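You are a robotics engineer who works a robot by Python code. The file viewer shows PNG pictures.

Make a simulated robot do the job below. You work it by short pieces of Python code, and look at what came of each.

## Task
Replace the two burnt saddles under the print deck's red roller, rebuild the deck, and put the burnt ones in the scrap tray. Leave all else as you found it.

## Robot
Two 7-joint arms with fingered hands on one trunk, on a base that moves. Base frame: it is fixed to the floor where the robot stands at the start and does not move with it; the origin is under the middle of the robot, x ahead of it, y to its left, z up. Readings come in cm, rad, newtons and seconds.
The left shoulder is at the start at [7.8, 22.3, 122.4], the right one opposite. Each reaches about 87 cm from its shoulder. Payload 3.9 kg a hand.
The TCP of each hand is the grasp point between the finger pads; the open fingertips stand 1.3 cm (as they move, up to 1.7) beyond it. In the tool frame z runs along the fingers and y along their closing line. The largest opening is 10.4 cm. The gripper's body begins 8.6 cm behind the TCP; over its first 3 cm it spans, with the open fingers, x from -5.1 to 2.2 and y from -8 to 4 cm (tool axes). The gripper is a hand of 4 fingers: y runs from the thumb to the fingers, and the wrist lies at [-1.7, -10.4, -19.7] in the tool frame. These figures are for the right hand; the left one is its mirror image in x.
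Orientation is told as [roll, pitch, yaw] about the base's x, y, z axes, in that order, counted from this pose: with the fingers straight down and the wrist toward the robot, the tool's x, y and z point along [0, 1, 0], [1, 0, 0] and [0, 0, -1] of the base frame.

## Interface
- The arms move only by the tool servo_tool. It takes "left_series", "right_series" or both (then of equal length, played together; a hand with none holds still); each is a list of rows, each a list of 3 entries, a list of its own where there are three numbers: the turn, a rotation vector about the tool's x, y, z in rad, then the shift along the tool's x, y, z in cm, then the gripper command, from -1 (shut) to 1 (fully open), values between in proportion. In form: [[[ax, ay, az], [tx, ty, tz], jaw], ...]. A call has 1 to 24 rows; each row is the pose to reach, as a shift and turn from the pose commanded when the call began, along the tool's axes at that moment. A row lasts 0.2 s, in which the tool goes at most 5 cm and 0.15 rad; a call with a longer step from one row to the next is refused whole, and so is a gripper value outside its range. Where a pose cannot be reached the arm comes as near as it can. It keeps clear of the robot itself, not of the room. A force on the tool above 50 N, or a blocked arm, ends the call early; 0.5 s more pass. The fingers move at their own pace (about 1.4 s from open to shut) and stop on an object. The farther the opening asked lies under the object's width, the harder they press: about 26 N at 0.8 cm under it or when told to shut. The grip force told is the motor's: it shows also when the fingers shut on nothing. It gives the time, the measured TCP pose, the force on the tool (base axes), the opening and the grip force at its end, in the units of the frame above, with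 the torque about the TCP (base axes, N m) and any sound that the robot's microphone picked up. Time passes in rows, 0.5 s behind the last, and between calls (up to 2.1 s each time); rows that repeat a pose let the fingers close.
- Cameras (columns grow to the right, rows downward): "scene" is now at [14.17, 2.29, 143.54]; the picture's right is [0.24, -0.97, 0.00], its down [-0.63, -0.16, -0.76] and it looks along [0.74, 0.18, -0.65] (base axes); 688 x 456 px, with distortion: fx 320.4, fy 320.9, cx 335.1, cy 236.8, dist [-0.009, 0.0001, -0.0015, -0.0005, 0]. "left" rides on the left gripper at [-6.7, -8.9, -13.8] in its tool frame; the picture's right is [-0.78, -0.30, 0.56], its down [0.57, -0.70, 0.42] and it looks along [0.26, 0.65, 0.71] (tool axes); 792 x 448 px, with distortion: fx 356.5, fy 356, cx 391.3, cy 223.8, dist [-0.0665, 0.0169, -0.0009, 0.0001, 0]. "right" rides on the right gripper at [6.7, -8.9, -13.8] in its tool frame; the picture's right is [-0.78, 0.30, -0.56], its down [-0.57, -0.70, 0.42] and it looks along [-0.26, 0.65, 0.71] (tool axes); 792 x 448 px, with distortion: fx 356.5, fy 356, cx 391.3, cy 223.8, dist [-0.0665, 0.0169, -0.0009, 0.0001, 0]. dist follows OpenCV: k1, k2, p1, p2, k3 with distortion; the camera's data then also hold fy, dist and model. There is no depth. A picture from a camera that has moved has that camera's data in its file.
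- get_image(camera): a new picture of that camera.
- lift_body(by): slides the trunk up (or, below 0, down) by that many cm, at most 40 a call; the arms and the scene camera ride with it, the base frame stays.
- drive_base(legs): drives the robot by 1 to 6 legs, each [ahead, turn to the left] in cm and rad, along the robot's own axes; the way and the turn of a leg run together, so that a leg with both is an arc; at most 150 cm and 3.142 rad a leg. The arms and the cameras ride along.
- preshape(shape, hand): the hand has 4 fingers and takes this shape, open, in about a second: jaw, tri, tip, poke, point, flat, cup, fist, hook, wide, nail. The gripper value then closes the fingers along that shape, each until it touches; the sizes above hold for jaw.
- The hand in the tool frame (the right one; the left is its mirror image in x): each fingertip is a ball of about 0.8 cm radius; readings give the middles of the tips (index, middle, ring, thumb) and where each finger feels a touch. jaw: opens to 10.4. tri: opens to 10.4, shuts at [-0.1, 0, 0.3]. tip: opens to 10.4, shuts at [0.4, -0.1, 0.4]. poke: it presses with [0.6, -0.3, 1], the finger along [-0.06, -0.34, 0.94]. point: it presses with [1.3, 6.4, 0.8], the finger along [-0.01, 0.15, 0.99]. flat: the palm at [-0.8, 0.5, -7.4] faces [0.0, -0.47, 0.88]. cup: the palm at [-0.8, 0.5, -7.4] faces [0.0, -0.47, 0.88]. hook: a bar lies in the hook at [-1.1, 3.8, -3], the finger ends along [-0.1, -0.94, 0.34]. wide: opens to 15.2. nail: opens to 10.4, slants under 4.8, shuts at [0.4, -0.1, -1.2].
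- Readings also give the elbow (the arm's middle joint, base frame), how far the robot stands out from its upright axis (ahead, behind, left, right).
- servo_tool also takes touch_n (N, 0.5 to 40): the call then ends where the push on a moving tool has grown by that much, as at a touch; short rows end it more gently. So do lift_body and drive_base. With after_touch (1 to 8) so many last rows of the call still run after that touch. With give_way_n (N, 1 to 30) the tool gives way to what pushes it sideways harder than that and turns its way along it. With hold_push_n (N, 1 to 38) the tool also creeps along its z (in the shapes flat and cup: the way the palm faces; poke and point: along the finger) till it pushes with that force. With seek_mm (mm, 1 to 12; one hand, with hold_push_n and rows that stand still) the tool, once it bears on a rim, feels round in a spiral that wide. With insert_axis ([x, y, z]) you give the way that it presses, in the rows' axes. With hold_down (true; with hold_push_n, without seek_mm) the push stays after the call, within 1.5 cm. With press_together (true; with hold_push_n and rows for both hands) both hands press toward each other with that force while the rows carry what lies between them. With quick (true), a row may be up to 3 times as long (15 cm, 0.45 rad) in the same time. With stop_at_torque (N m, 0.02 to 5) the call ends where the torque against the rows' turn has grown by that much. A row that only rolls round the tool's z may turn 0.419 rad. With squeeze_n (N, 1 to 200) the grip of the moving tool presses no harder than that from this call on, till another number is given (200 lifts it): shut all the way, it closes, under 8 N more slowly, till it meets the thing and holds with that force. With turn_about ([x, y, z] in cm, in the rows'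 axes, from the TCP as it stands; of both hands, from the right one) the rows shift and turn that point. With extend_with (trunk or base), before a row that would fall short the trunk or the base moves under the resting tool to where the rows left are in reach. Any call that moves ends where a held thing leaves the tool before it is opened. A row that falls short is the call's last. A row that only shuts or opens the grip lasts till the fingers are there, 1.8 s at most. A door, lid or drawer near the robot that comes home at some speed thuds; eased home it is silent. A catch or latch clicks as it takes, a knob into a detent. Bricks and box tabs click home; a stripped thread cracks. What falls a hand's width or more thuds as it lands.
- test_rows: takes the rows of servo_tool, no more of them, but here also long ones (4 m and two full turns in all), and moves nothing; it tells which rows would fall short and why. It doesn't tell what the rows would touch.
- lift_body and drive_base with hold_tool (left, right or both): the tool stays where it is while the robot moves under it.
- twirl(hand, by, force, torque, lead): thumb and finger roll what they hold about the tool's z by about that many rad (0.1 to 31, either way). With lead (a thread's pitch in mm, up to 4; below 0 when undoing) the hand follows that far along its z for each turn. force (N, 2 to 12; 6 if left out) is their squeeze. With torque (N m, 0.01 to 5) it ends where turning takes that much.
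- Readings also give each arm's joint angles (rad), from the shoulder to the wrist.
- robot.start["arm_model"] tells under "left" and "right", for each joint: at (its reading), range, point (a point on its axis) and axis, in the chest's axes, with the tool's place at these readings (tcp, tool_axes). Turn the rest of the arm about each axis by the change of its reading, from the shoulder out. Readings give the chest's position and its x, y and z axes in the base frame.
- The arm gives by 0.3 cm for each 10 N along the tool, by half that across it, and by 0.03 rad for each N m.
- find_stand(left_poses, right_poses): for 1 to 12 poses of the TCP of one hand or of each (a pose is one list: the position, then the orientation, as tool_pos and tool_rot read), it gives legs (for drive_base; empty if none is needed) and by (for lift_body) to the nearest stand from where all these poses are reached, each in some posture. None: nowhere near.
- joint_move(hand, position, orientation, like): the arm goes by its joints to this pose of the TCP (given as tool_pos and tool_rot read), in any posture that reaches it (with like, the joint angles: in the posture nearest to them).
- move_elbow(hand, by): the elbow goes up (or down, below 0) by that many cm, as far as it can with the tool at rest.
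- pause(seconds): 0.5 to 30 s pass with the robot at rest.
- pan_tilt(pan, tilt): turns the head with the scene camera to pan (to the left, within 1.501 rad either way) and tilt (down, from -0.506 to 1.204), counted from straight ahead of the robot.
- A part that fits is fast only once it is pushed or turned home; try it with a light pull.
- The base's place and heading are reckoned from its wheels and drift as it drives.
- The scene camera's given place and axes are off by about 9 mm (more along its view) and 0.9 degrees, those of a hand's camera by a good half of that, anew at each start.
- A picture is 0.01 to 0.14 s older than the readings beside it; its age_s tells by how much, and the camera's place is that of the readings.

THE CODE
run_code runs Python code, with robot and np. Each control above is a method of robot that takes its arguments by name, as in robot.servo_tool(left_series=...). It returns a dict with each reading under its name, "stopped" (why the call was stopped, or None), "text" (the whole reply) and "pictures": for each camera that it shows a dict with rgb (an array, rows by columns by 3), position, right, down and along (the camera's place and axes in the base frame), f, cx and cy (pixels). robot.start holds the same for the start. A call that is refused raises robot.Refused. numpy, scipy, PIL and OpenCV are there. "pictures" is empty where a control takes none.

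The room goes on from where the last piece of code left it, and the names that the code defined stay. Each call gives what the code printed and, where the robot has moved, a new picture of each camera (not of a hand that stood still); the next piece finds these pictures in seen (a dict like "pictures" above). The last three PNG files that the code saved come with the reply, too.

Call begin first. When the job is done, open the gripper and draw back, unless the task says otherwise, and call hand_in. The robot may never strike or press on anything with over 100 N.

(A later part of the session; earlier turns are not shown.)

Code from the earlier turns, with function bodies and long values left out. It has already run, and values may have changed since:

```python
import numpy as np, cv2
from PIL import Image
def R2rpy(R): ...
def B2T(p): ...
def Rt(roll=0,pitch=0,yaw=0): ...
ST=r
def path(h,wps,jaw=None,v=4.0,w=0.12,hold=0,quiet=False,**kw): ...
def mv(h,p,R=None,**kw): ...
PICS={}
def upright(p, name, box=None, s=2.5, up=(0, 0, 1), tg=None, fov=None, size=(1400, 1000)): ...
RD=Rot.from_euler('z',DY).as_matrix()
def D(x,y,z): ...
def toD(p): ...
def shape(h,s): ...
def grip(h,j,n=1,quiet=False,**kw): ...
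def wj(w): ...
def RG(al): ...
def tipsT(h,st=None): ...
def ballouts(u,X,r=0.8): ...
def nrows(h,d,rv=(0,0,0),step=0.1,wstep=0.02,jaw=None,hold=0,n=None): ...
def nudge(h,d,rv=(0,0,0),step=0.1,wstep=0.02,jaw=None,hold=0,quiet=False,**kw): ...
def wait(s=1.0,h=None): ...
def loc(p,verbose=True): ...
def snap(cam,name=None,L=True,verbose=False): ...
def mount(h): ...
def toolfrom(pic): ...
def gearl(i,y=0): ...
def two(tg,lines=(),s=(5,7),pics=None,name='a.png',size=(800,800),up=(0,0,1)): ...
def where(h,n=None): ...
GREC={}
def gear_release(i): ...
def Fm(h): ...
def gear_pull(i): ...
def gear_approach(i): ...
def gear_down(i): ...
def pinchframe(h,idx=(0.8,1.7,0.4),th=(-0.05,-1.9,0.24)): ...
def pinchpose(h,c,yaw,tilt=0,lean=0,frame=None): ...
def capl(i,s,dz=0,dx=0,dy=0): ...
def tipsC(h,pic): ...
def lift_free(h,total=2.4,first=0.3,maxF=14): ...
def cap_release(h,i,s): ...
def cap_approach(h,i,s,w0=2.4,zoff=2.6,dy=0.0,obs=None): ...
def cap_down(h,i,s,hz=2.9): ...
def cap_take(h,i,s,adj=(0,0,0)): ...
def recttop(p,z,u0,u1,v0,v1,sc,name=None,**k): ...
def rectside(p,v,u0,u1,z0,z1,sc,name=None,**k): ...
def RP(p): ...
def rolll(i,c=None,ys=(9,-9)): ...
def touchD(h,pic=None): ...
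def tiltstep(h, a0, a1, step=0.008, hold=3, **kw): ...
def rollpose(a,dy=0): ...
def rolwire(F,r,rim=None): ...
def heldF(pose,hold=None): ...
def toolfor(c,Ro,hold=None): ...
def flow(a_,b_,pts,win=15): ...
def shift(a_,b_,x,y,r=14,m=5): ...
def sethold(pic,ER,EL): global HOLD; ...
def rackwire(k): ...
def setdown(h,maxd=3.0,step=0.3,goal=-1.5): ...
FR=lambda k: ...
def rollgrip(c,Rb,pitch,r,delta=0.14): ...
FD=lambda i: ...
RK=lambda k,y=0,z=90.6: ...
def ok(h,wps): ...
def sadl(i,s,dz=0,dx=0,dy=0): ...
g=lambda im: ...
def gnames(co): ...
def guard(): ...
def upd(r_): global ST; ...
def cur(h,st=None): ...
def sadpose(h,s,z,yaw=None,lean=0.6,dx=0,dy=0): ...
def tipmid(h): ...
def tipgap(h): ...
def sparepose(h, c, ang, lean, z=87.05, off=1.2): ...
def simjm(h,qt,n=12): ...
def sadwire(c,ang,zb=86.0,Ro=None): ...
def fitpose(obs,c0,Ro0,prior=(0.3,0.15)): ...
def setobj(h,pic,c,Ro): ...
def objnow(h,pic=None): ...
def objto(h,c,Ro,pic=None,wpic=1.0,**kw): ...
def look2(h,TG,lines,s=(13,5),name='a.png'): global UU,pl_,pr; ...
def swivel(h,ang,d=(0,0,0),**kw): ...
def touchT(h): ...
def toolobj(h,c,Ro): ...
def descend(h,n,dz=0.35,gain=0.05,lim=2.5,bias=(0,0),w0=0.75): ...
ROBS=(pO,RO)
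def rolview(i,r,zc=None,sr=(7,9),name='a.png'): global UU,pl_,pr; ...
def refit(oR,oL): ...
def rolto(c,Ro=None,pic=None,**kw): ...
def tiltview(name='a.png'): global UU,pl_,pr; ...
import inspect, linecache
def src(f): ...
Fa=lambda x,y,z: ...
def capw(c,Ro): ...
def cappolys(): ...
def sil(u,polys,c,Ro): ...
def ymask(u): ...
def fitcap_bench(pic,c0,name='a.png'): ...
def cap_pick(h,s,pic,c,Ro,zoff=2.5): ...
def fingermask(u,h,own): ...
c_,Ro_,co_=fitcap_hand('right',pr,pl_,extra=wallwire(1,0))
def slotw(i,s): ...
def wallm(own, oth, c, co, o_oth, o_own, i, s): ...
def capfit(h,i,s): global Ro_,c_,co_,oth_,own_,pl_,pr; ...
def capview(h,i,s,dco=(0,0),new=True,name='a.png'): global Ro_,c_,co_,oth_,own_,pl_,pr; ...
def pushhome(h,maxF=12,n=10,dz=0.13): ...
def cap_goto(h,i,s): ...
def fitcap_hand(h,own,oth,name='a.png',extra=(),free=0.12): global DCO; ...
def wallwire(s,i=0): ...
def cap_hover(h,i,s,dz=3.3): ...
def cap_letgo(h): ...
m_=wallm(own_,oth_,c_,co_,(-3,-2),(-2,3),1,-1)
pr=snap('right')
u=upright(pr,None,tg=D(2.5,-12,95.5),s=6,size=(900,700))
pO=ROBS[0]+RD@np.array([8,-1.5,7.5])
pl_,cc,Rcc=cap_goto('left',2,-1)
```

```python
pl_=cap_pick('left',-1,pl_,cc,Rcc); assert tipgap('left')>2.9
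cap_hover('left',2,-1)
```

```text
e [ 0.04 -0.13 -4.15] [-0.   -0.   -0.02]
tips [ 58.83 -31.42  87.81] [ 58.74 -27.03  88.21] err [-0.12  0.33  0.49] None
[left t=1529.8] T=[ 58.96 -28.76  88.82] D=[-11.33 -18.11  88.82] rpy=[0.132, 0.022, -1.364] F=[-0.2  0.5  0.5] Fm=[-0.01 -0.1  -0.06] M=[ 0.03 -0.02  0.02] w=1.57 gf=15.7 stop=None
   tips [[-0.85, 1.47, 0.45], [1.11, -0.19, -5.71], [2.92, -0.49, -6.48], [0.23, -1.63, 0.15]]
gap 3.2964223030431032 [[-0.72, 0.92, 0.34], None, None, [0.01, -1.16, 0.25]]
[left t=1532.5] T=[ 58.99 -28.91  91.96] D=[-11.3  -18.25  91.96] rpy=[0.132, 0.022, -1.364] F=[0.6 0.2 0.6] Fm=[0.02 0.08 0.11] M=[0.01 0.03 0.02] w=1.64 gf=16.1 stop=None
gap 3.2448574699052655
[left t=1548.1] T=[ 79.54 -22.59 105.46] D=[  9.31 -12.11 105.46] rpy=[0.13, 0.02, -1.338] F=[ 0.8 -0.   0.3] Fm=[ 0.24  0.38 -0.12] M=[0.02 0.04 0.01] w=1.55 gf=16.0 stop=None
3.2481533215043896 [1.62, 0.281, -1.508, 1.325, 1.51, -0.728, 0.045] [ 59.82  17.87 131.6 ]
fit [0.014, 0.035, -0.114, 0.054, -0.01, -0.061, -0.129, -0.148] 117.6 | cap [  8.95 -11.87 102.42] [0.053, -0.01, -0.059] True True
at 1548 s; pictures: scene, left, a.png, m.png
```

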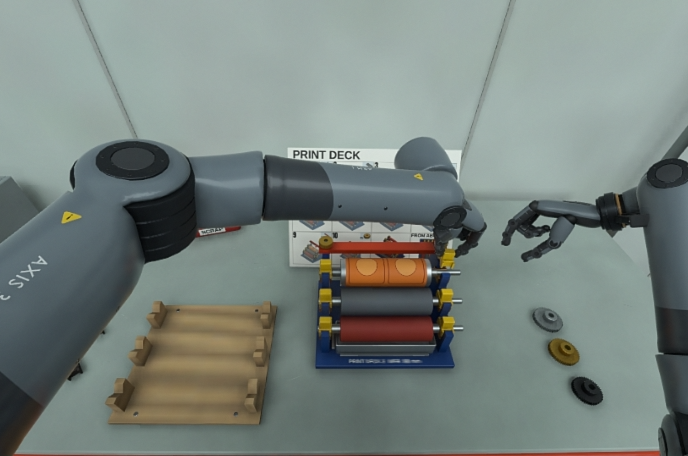

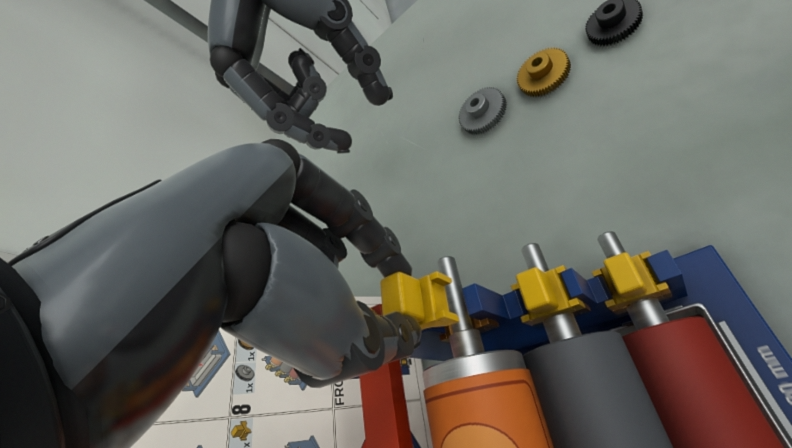

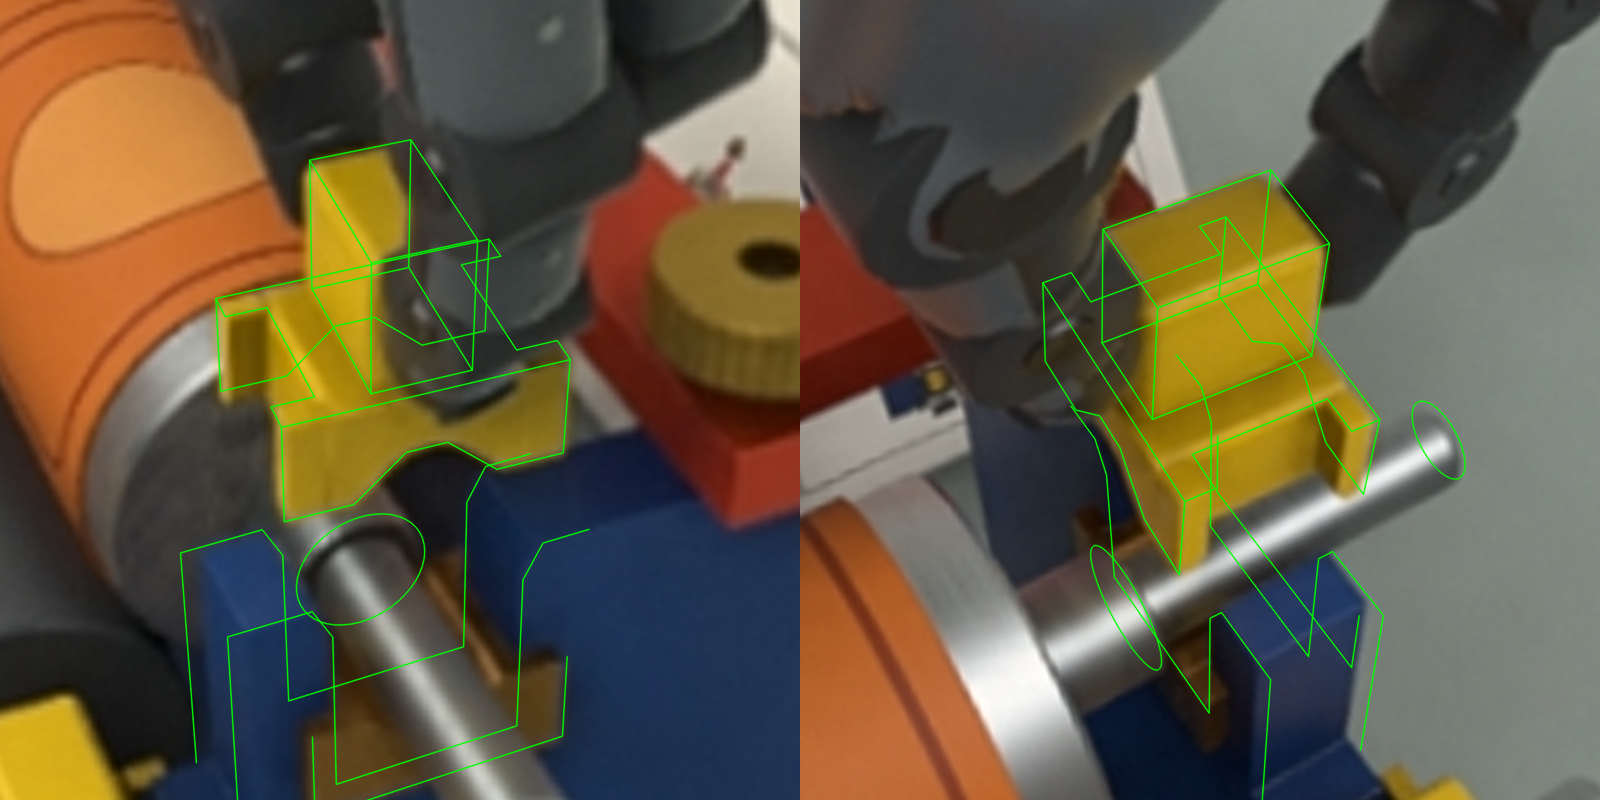

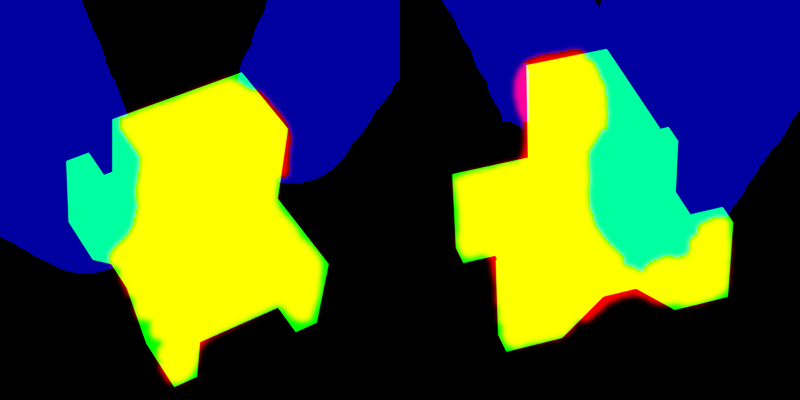

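```python
m_=wallm(own_,oth_,c_,co_,(-3,0),(-2,3),2,-1)
objto('left',D(8.91,-12.05,99.35+2.15)+m_,RD,own_,step=0.12,wstep=0.012,hold=3,touch_n=3)
capview('left',2,-1,DCO)
```

```text
m [ 0.09 -0.03 -0.18] res [ 0.   -0.01  0.    0.  ]
[left t=1550.9] T=[ 79.77 -22.31 104.37] D=[  9.54 -11.84 104.37] rpy=[0.108, -0.025, -1.286] F=[-0.1  0.2  0.1] Fm=[-0.09  0.11  0.  ] M=[ 0.04 -0.   -0.01] w=1.55 gf=16.2 stop=None
cap [  9.04 -11.98 101.36] [0.003, 0.002, -0.007] True True gap 3.25
at 1551 s; pictures: scene, left, a.png, b.png
```

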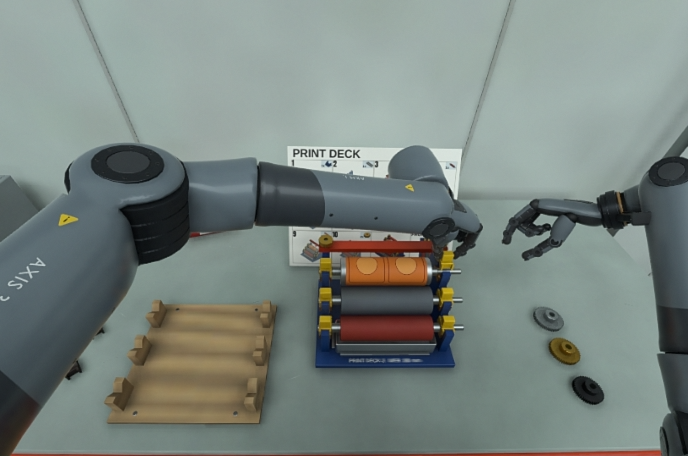

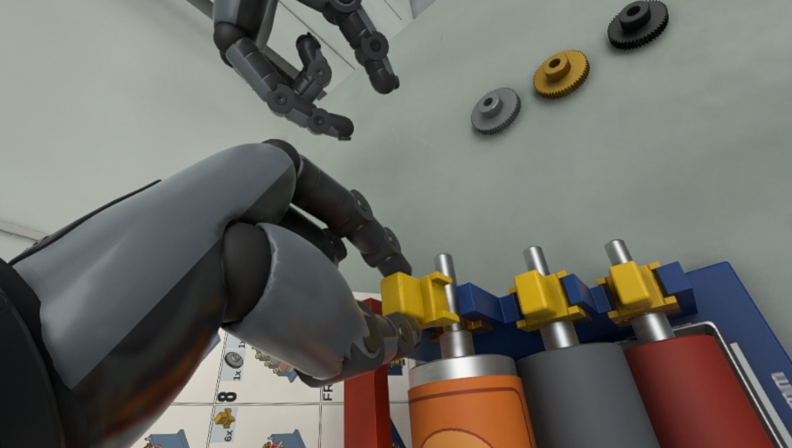

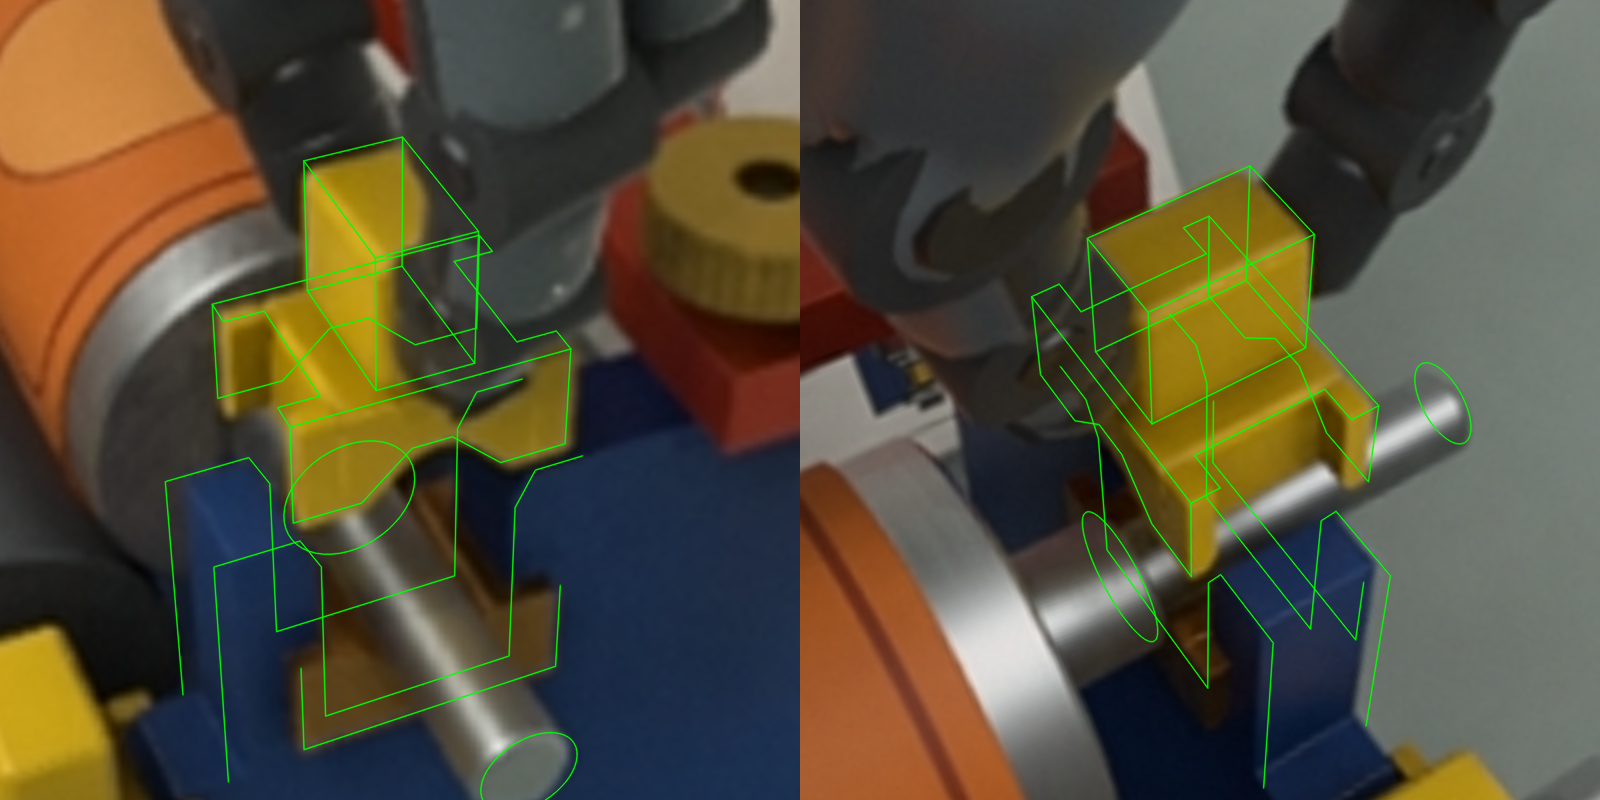

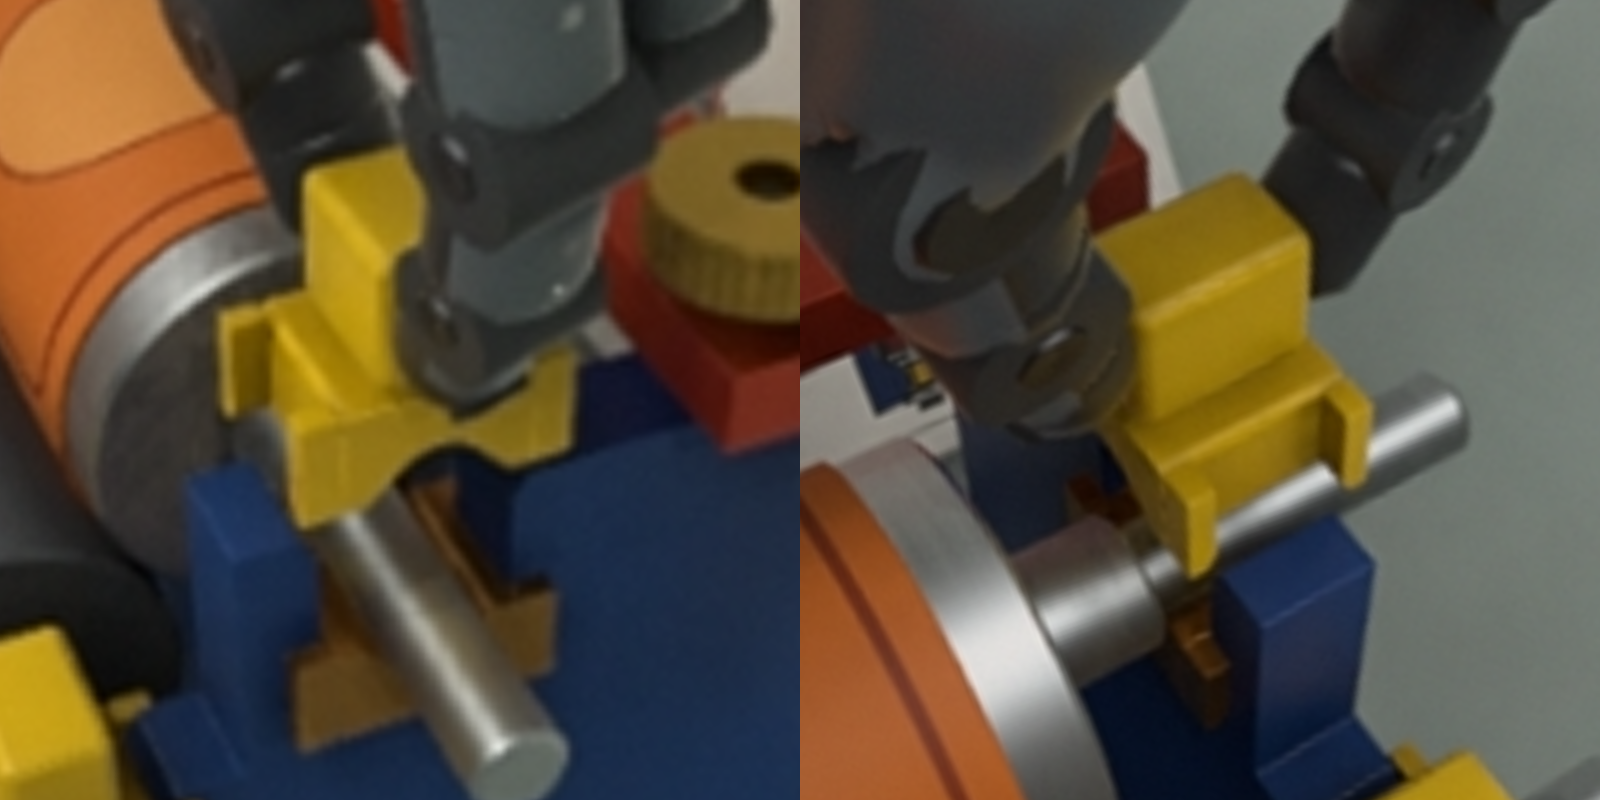

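```python
nudge('left',(-0.15,-0.05,-0.1),step=0.05,hold=3,touch_n=3)
r=descend('left',5,dz=0.32,w0=0.3)
capview('left',2,-1,DCO)
```

```text
[left t=1552.5] T=[ 79.56 -22.39 104.33] D=[  9.33 -11.91 104.33] rpy=[0.106, -0.025, -1.288] F=[-1.3  0.2  0.2] Fm=[-0.12 -0.04 -0.12] M=[0.03 0.   0.  ] w=1.55 gf=16.3 stop=None
obj [  8.93 -12.13 100.93] F [-0.12 -0.17 -0.38] gap 3.25 
obj [  8.86 -12.09 100.65] F [ 0.13 -1.   -0.18] gap 3.25 
obj [  8.81 -12.11 100.22] F [-0.08  0.15  0.6 ] gap 3.25 
obj [  9.01 -12.09 100.04] F [-0.07  0.22 -0.04] gap 3.25 
obj [  8.86 -12.13  99.67] F [ 0.42  0.44 -0.06] gap 3.25 
cap [  8.96 -12.18  99.62] [0.004, 0.001, -0.007] None True gap 3.25
at 1562 s; pictures: scene, left, a.png, b.png
```

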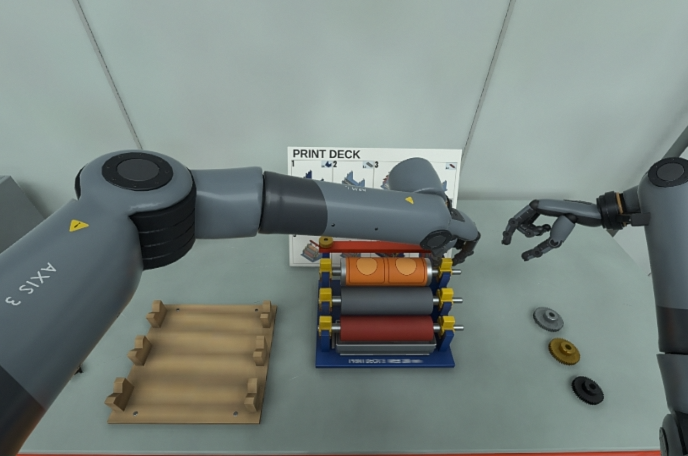

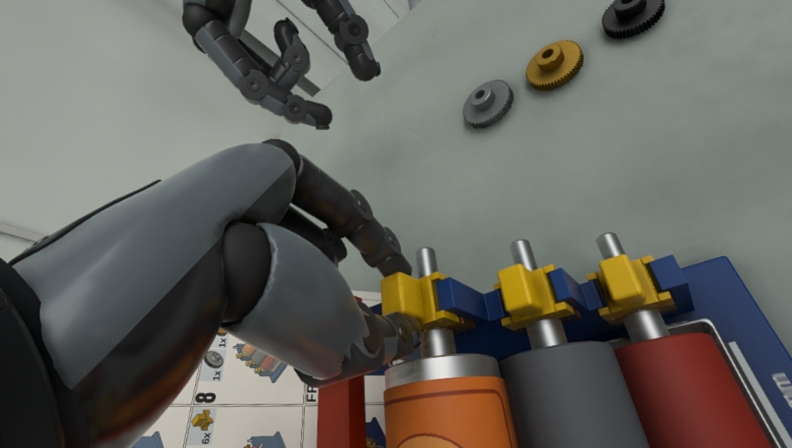

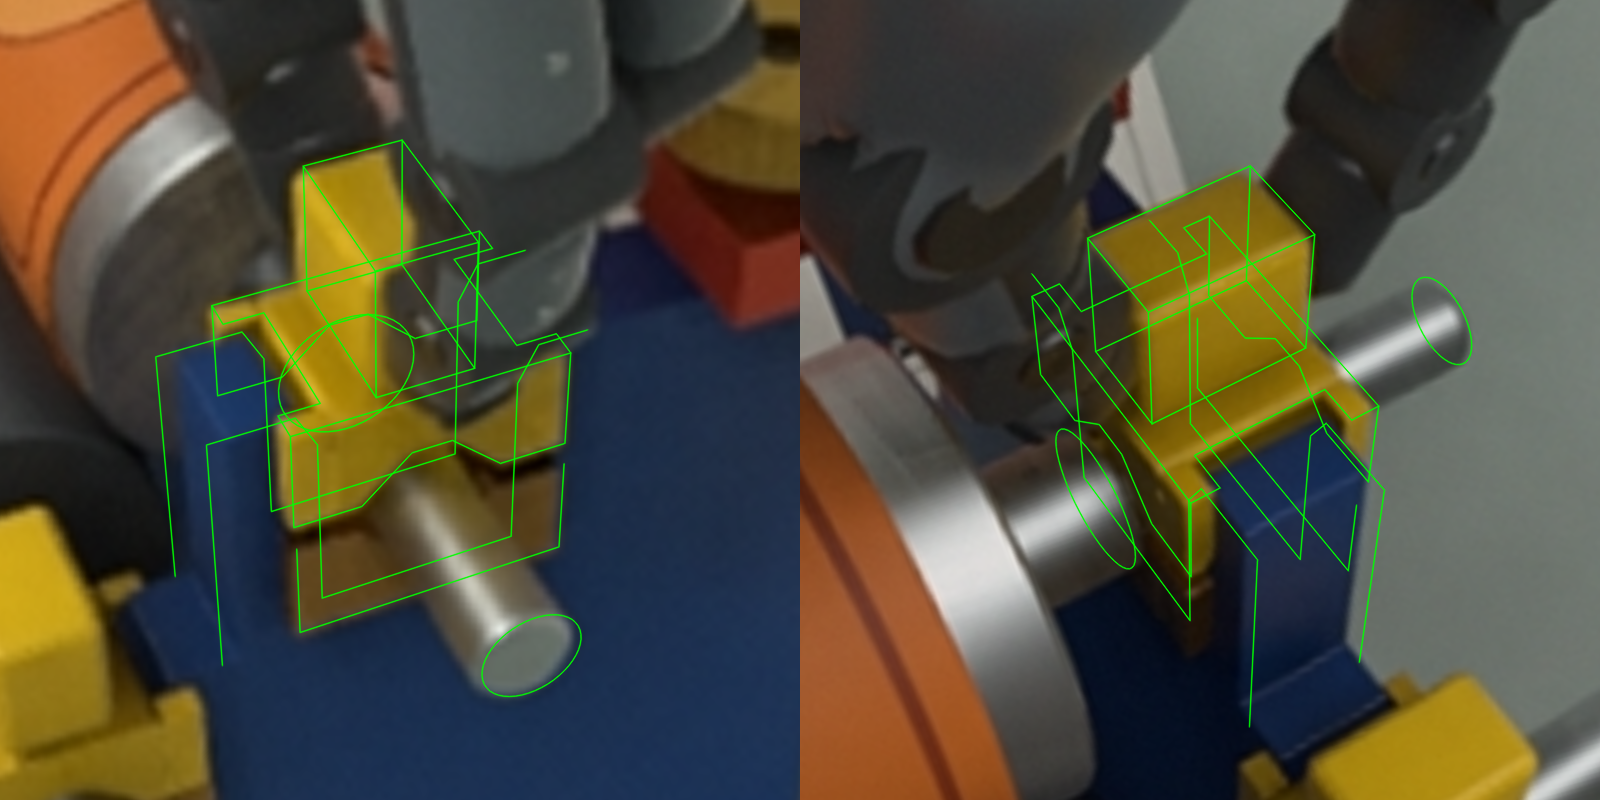

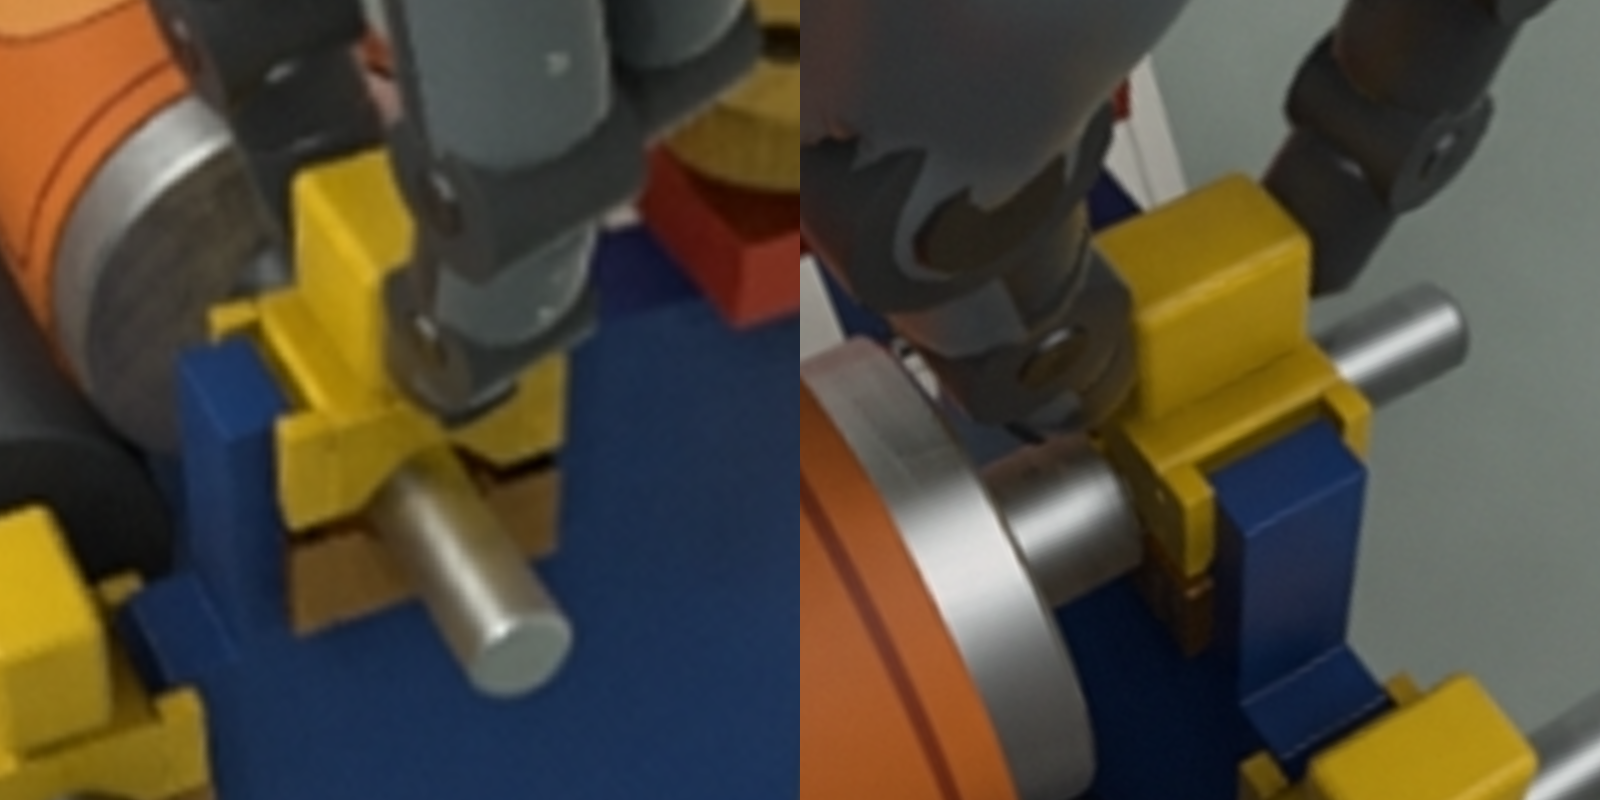

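```python
assert pushhome('left')
cap_letgo('left')
nudge('left',(-1,2,4),step=0.8,hold=1)
pr=snap('right','r27'); u=upright(pr,None,tg=D(4.3,-12,97),s=5,size=(1000,800)); Image.fromarray(u['rgb']).save('a.png')
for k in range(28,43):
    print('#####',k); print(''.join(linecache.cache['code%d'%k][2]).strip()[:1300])
```

```text
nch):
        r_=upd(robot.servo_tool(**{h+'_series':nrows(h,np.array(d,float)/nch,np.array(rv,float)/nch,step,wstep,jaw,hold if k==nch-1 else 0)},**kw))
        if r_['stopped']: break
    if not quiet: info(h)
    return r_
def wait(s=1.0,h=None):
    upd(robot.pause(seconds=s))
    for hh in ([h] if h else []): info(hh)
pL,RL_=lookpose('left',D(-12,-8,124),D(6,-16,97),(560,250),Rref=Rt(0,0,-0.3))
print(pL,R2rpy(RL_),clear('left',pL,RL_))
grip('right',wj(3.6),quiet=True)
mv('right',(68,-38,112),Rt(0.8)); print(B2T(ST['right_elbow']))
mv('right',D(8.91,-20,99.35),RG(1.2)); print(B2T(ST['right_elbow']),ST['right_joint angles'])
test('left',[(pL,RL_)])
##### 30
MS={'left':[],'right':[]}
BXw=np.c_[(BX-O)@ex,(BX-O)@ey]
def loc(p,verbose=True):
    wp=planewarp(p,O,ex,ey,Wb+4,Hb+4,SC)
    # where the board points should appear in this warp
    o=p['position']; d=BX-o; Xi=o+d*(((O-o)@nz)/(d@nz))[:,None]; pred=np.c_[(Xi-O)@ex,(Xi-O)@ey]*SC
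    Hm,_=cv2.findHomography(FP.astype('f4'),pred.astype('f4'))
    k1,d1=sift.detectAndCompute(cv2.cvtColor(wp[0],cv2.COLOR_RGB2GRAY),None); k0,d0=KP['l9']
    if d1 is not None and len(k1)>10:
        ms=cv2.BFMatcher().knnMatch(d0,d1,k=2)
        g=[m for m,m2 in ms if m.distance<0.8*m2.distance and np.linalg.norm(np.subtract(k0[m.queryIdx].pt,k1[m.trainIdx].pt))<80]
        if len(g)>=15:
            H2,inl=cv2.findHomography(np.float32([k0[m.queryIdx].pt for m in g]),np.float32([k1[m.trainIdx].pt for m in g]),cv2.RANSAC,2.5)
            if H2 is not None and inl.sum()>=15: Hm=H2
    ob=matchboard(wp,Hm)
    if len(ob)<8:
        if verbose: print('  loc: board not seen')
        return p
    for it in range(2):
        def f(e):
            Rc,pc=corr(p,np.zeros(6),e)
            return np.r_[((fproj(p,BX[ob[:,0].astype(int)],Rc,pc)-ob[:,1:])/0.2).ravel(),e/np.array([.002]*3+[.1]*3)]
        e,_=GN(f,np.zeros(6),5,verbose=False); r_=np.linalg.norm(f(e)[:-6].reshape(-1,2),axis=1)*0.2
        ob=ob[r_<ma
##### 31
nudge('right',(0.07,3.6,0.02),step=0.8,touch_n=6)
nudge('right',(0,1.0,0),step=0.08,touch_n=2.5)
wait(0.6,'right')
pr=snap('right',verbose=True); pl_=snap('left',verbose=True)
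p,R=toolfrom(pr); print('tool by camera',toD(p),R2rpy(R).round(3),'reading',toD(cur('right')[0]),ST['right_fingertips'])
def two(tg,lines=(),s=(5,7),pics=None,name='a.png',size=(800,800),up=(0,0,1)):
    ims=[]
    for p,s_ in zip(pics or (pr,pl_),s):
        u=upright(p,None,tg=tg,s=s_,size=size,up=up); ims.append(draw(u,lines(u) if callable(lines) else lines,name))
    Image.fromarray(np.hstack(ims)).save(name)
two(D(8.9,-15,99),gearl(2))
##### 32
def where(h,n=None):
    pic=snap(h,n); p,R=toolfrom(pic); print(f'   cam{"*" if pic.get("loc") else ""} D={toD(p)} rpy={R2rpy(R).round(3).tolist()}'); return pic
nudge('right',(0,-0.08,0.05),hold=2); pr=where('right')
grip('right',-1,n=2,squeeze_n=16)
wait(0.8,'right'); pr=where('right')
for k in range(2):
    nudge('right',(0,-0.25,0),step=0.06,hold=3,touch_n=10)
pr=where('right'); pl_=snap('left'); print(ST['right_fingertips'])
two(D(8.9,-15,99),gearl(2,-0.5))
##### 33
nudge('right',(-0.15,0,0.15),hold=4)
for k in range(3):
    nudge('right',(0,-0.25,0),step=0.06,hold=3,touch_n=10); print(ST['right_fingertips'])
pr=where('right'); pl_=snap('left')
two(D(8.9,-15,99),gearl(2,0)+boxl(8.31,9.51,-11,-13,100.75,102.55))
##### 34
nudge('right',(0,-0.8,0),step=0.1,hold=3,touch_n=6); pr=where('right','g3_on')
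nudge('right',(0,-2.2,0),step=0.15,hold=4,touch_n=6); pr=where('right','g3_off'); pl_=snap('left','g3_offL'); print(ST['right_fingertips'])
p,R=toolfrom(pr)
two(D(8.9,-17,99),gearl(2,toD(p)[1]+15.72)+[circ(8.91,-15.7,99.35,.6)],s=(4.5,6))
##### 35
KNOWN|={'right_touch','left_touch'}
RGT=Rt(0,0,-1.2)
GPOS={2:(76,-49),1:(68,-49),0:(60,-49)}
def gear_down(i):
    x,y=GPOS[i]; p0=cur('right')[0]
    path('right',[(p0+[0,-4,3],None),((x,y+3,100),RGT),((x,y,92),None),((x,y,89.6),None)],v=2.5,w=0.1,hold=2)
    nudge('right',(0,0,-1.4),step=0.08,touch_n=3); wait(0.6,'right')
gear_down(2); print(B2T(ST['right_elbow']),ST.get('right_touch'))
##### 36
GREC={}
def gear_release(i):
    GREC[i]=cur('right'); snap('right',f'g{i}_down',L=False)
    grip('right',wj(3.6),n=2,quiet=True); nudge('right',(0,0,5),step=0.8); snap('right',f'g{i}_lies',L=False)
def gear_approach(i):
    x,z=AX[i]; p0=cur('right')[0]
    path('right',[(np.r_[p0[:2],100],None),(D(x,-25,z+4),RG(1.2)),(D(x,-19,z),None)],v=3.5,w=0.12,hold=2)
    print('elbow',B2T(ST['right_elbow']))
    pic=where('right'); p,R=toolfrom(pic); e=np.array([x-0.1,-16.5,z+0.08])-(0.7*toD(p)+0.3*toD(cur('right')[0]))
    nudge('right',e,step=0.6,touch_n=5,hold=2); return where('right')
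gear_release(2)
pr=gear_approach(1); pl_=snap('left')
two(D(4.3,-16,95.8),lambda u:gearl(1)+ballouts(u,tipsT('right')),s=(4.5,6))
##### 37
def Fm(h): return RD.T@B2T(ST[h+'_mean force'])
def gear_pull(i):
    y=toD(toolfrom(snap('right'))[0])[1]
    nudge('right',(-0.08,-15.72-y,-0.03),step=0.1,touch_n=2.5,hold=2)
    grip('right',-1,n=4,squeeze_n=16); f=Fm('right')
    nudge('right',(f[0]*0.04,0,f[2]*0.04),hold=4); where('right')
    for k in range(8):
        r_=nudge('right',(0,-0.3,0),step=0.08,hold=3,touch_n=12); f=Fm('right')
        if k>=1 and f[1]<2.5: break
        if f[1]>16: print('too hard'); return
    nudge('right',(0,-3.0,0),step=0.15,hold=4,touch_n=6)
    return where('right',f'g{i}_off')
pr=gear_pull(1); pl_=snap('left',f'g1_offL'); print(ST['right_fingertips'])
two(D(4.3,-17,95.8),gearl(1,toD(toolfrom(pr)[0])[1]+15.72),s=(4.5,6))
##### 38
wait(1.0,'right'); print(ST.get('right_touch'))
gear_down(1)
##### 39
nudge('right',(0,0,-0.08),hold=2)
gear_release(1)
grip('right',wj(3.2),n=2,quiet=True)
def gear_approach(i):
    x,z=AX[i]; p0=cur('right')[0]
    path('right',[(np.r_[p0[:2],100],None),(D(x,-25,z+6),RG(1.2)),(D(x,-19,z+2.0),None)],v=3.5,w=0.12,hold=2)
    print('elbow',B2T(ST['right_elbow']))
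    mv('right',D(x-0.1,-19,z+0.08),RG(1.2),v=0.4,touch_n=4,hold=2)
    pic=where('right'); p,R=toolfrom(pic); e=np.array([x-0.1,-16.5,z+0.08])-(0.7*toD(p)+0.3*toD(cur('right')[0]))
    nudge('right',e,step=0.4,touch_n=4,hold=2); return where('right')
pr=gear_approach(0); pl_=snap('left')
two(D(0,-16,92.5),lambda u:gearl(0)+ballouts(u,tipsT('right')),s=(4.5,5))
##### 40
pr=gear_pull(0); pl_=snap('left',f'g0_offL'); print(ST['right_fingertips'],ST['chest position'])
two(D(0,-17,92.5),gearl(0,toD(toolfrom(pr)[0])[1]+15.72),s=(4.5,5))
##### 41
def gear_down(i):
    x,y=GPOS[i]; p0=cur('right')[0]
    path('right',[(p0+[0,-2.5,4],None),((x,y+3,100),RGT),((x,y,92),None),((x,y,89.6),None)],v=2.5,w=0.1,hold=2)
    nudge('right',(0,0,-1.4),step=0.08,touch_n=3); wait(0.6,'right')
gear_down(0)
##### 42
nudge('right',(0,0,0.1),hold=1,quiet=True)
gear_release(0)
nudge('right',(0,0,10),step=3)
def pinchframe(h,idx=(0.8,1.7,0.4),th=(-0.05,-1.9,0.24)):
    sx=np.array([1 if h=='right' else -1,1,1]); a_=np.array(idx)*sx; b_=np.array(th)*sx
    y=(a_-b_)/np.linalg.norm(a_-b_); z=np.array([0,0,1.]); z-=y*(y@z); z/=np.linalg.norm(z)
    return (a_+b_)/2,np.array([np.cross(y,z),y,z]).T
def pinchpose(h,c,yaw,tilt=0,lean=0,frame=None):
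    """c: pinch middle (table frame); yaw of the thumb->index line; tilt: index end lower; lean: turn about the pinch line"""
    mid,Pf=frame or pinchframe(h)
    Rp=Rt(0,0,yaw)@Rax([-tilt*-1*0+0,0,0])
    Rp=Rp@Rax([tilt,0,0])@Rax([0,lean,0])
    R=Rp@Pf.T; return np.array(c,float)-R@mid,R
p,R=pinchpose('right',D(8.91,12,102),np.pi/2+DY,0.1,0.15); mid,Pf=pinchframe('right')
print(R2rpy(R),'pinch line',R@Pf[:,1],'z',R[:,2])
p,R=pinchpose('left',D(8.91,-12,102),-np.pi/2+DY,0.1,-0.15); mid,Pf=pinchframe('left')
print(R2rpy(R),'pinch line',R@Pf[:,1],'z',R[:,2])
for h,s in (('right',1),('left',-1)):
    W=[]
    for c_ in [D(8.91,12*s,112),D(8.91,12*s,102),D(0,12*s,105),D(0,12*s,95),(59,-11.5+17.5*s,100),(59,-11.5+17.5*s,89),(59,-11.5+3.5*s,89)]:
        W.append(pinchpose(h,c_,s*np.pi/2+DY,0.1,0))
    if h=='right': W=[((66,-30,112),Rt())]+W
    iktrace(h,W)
at 1581 s; pictures: scene, left, a.png
```

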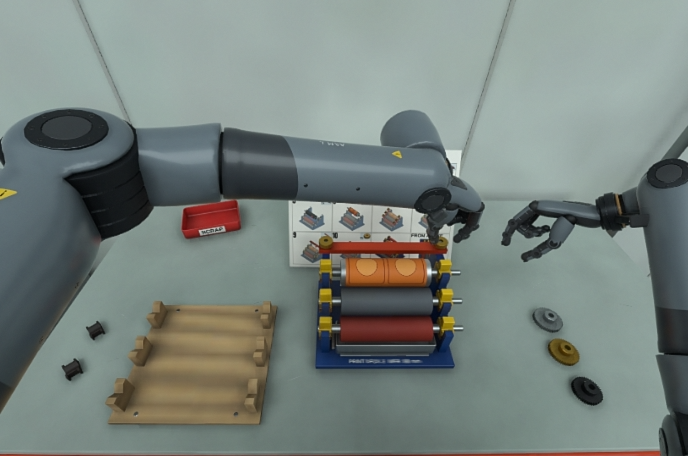

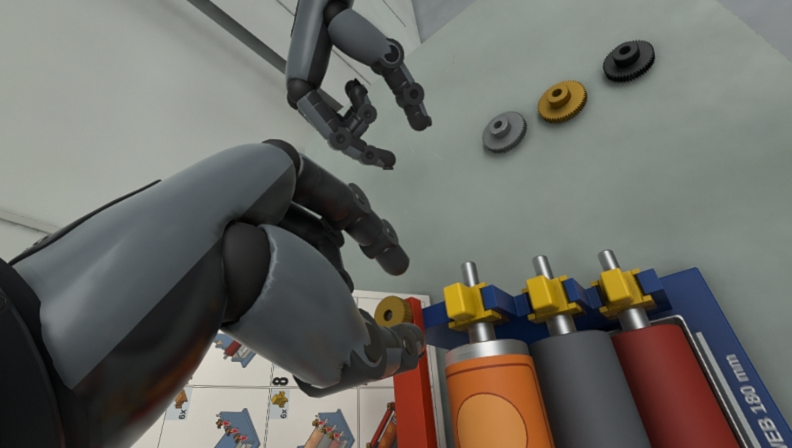

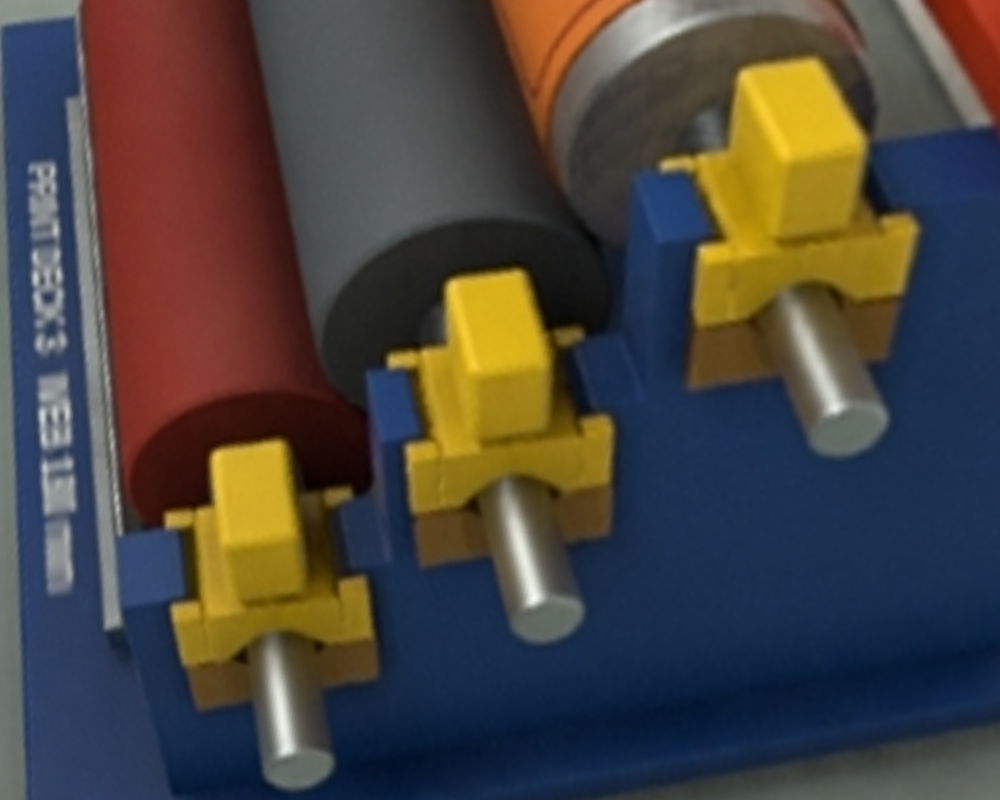

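```python
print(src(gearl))
for n in ['g0_off','g1_off','g3_off','g3_on']:
    s_=PICS[n]['st']; print(n,toD(toolfrom(PICS[n])[0]),R2rpy(toolfrom(PICS[n])[1]).round(3),s_['right_fingertips'],s_['right_joint angles'],s_['chest position'][2],PICS[n].get('loc'))
s_=PICS['g0_offL']['st']; pLo,RLo=cur('left',s_); print(toD(pLo),R2rpy(RLo),s_['left_joint angles'])
for i in range(3): print(i,GREC[i][0],R2rpy(GREC[i][1]).round(3),PICS[f'g{i}_down']['st']['right_fingertips'],PICS[f'g{i}_down']['st']['right_joint angles'],PICS[f'g{i}_down']['st']['chest position'][2])
Image.fromarray(np.vstack([np.hstack([PICS['g0_off']['rgb'],PICS['g0_offL']['rgb']]),np.hstack([PICS['g0_down']['rgb'],PICS['g0_lies']['rgb']])])).save('a.png')
print(ST['chest position'],ST['right_joint angles'])
```

```text
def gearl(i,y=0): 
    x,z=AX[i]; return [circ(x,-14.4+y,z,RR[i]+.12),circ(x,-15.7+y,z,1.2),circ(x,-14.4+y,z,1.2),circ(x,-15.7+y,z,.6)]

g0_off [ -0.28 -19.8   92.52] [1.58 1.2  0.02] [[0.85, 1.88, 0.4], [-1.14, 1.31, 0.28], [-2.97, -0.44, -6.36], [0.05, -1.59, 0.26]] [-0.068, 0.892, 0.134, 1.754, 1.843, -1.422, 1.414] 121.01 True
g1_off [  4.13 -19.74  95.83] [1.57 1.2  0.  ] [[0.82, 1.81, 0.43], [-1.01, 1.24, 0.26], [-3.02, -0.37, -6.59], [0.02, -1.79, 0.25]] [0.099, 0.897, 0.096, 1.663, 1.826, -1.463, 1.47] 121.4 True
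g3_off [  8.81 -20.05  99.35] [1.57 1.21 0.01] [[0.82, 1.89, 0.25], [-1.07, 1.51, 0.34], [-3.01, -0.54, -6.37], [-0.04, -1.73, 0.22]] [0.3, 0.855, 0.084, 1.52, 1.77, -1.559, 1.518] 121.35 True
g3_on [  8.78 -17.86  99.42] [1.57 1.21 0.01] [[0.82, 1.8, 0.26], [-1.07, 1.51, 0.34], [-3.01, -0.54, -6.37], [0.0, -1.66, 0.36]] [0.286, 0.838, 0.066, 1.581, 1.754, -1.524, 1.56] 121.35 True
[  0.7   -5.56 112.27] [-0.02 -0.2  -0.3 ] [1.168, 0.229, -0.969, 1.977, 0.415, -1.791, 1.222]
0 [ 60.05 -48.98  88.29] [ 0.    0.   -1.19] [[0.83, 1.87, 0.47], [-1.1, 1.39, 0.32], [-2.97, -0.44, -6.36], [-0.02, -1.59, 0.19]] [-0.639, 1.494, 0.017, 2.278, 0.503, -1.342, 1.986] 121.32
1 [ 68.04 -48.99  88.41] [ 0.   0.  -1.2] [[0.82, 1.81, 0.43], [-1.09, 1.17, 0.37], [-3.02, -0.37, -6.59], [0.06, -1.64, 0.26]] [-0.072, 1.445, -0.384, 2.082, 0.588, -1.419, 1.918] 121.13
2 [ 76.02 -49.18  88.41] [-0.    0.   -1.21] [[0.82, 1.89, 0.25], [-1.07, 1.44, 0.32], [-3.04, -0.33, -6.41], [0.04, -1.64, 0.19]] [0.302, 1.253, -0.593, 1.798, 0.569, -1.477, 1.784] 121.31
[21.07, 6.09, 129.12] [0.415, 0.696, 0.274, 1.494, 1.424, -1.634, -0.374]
at 1581 s; pictures: a.png
```

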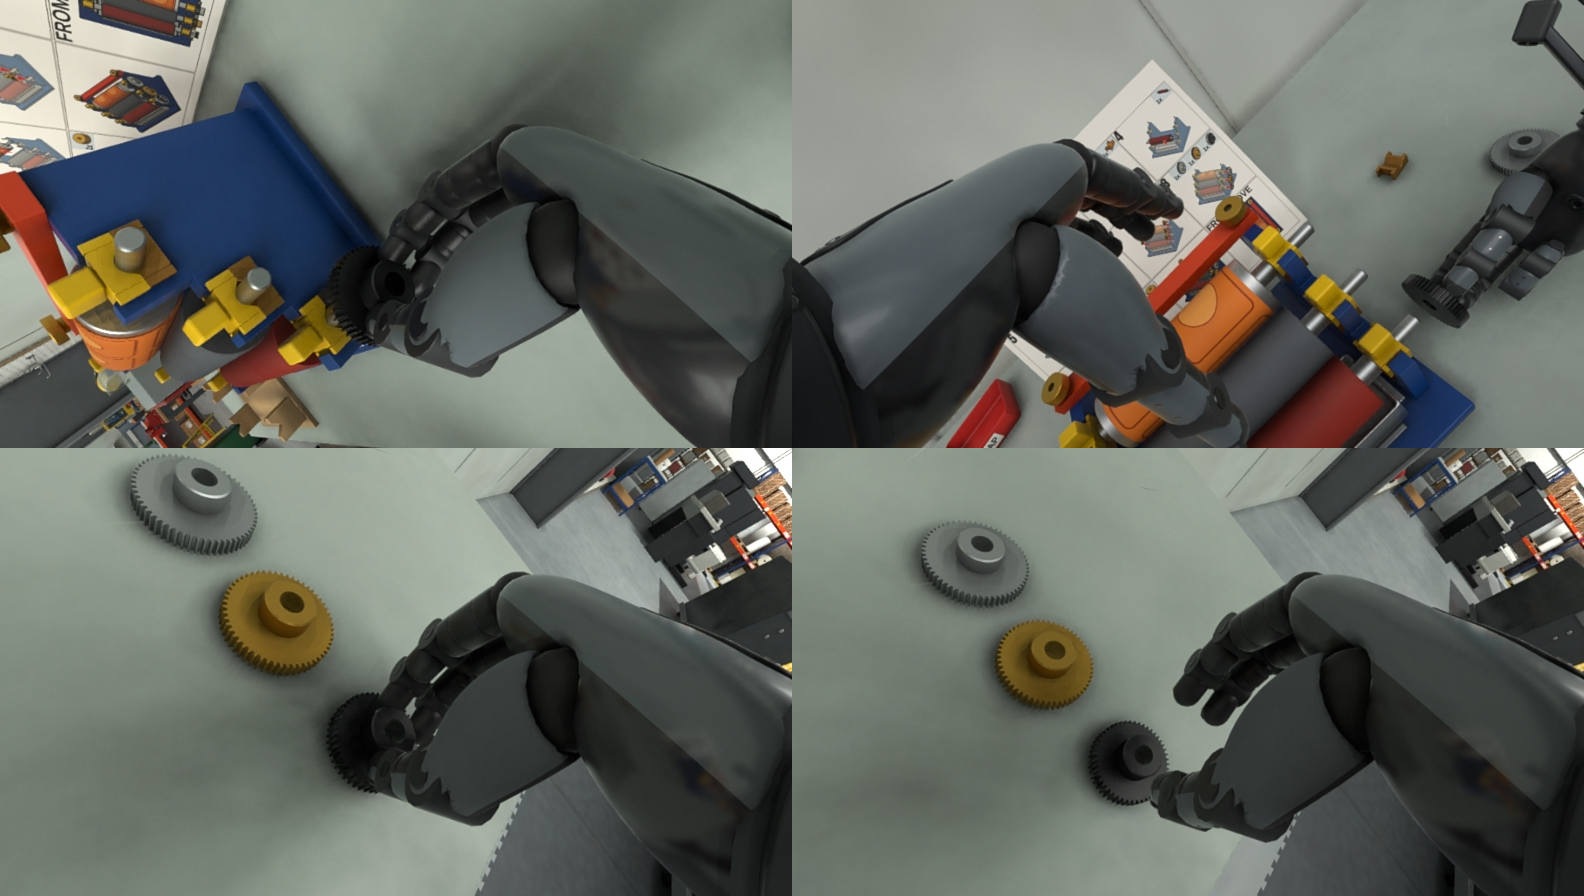

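```python
p0_,Rc_=cur('left'); pLo2=D(2.5,-7.5,110.5); RLo2=Rt(0.05,-0.1,-0.9)
W=[(p0_+[-2,1,2],None),(pLo2,RLo2)]
assert ok('left',W); path('left',W,v=2,w=0.08,hold=1); print(ST['left_joint angles'],B2T(ST['left_elbow']))
p0_,Rc_=cur('right')
path('right',[(p0_+[-4,-5,2],None)],v=2.5,quiet=True)
shape('right','tri'); grip('right',wj(3.6),n=2,quiet=True)
pG,RGp=GREC[0]
W=[(np.array([68,-46,104.]),Rt(0.1,0,-0.3)),(pG+[1,0,11],RGp),(pG+[0,0,5],RGp)]
Wb2=[(pG,RGp),(pG+[0,3,12],RGp),(D(0,-25,98.5),RG(1.2)),(D(0,-19,92.6),RG(1.2)),(D(0,-15.6,92.6),RG(1.2))]
print(ok('right',W+Wb2[:1]),ok('right',W+Wb2))
```

```text
[left t=1582.9] T=[ 72.59 -17.98 110.6 ] D=[  2.39  -7.44 110.6 ] rpy=[0.047, -0.102, -0.895] F=[ 0.2 -0.6 -0.2] M=[0.03 0.02 0.  ] w=2.78 gf=0.1 stop=None
[1.66, 0.604, -1.559, 1.92, 0.944, -0.831, 1.08] [ 59.54  26.33 135.04]
right tri [[1.23, 5.45, 0.42], [-1.16, 5.3, 0.47], [-2.91, -0.76, -5.36], [0.01, -5.89, 0.08]] 9.32
True True
at 1587 s; pictures: scene, right, left
```

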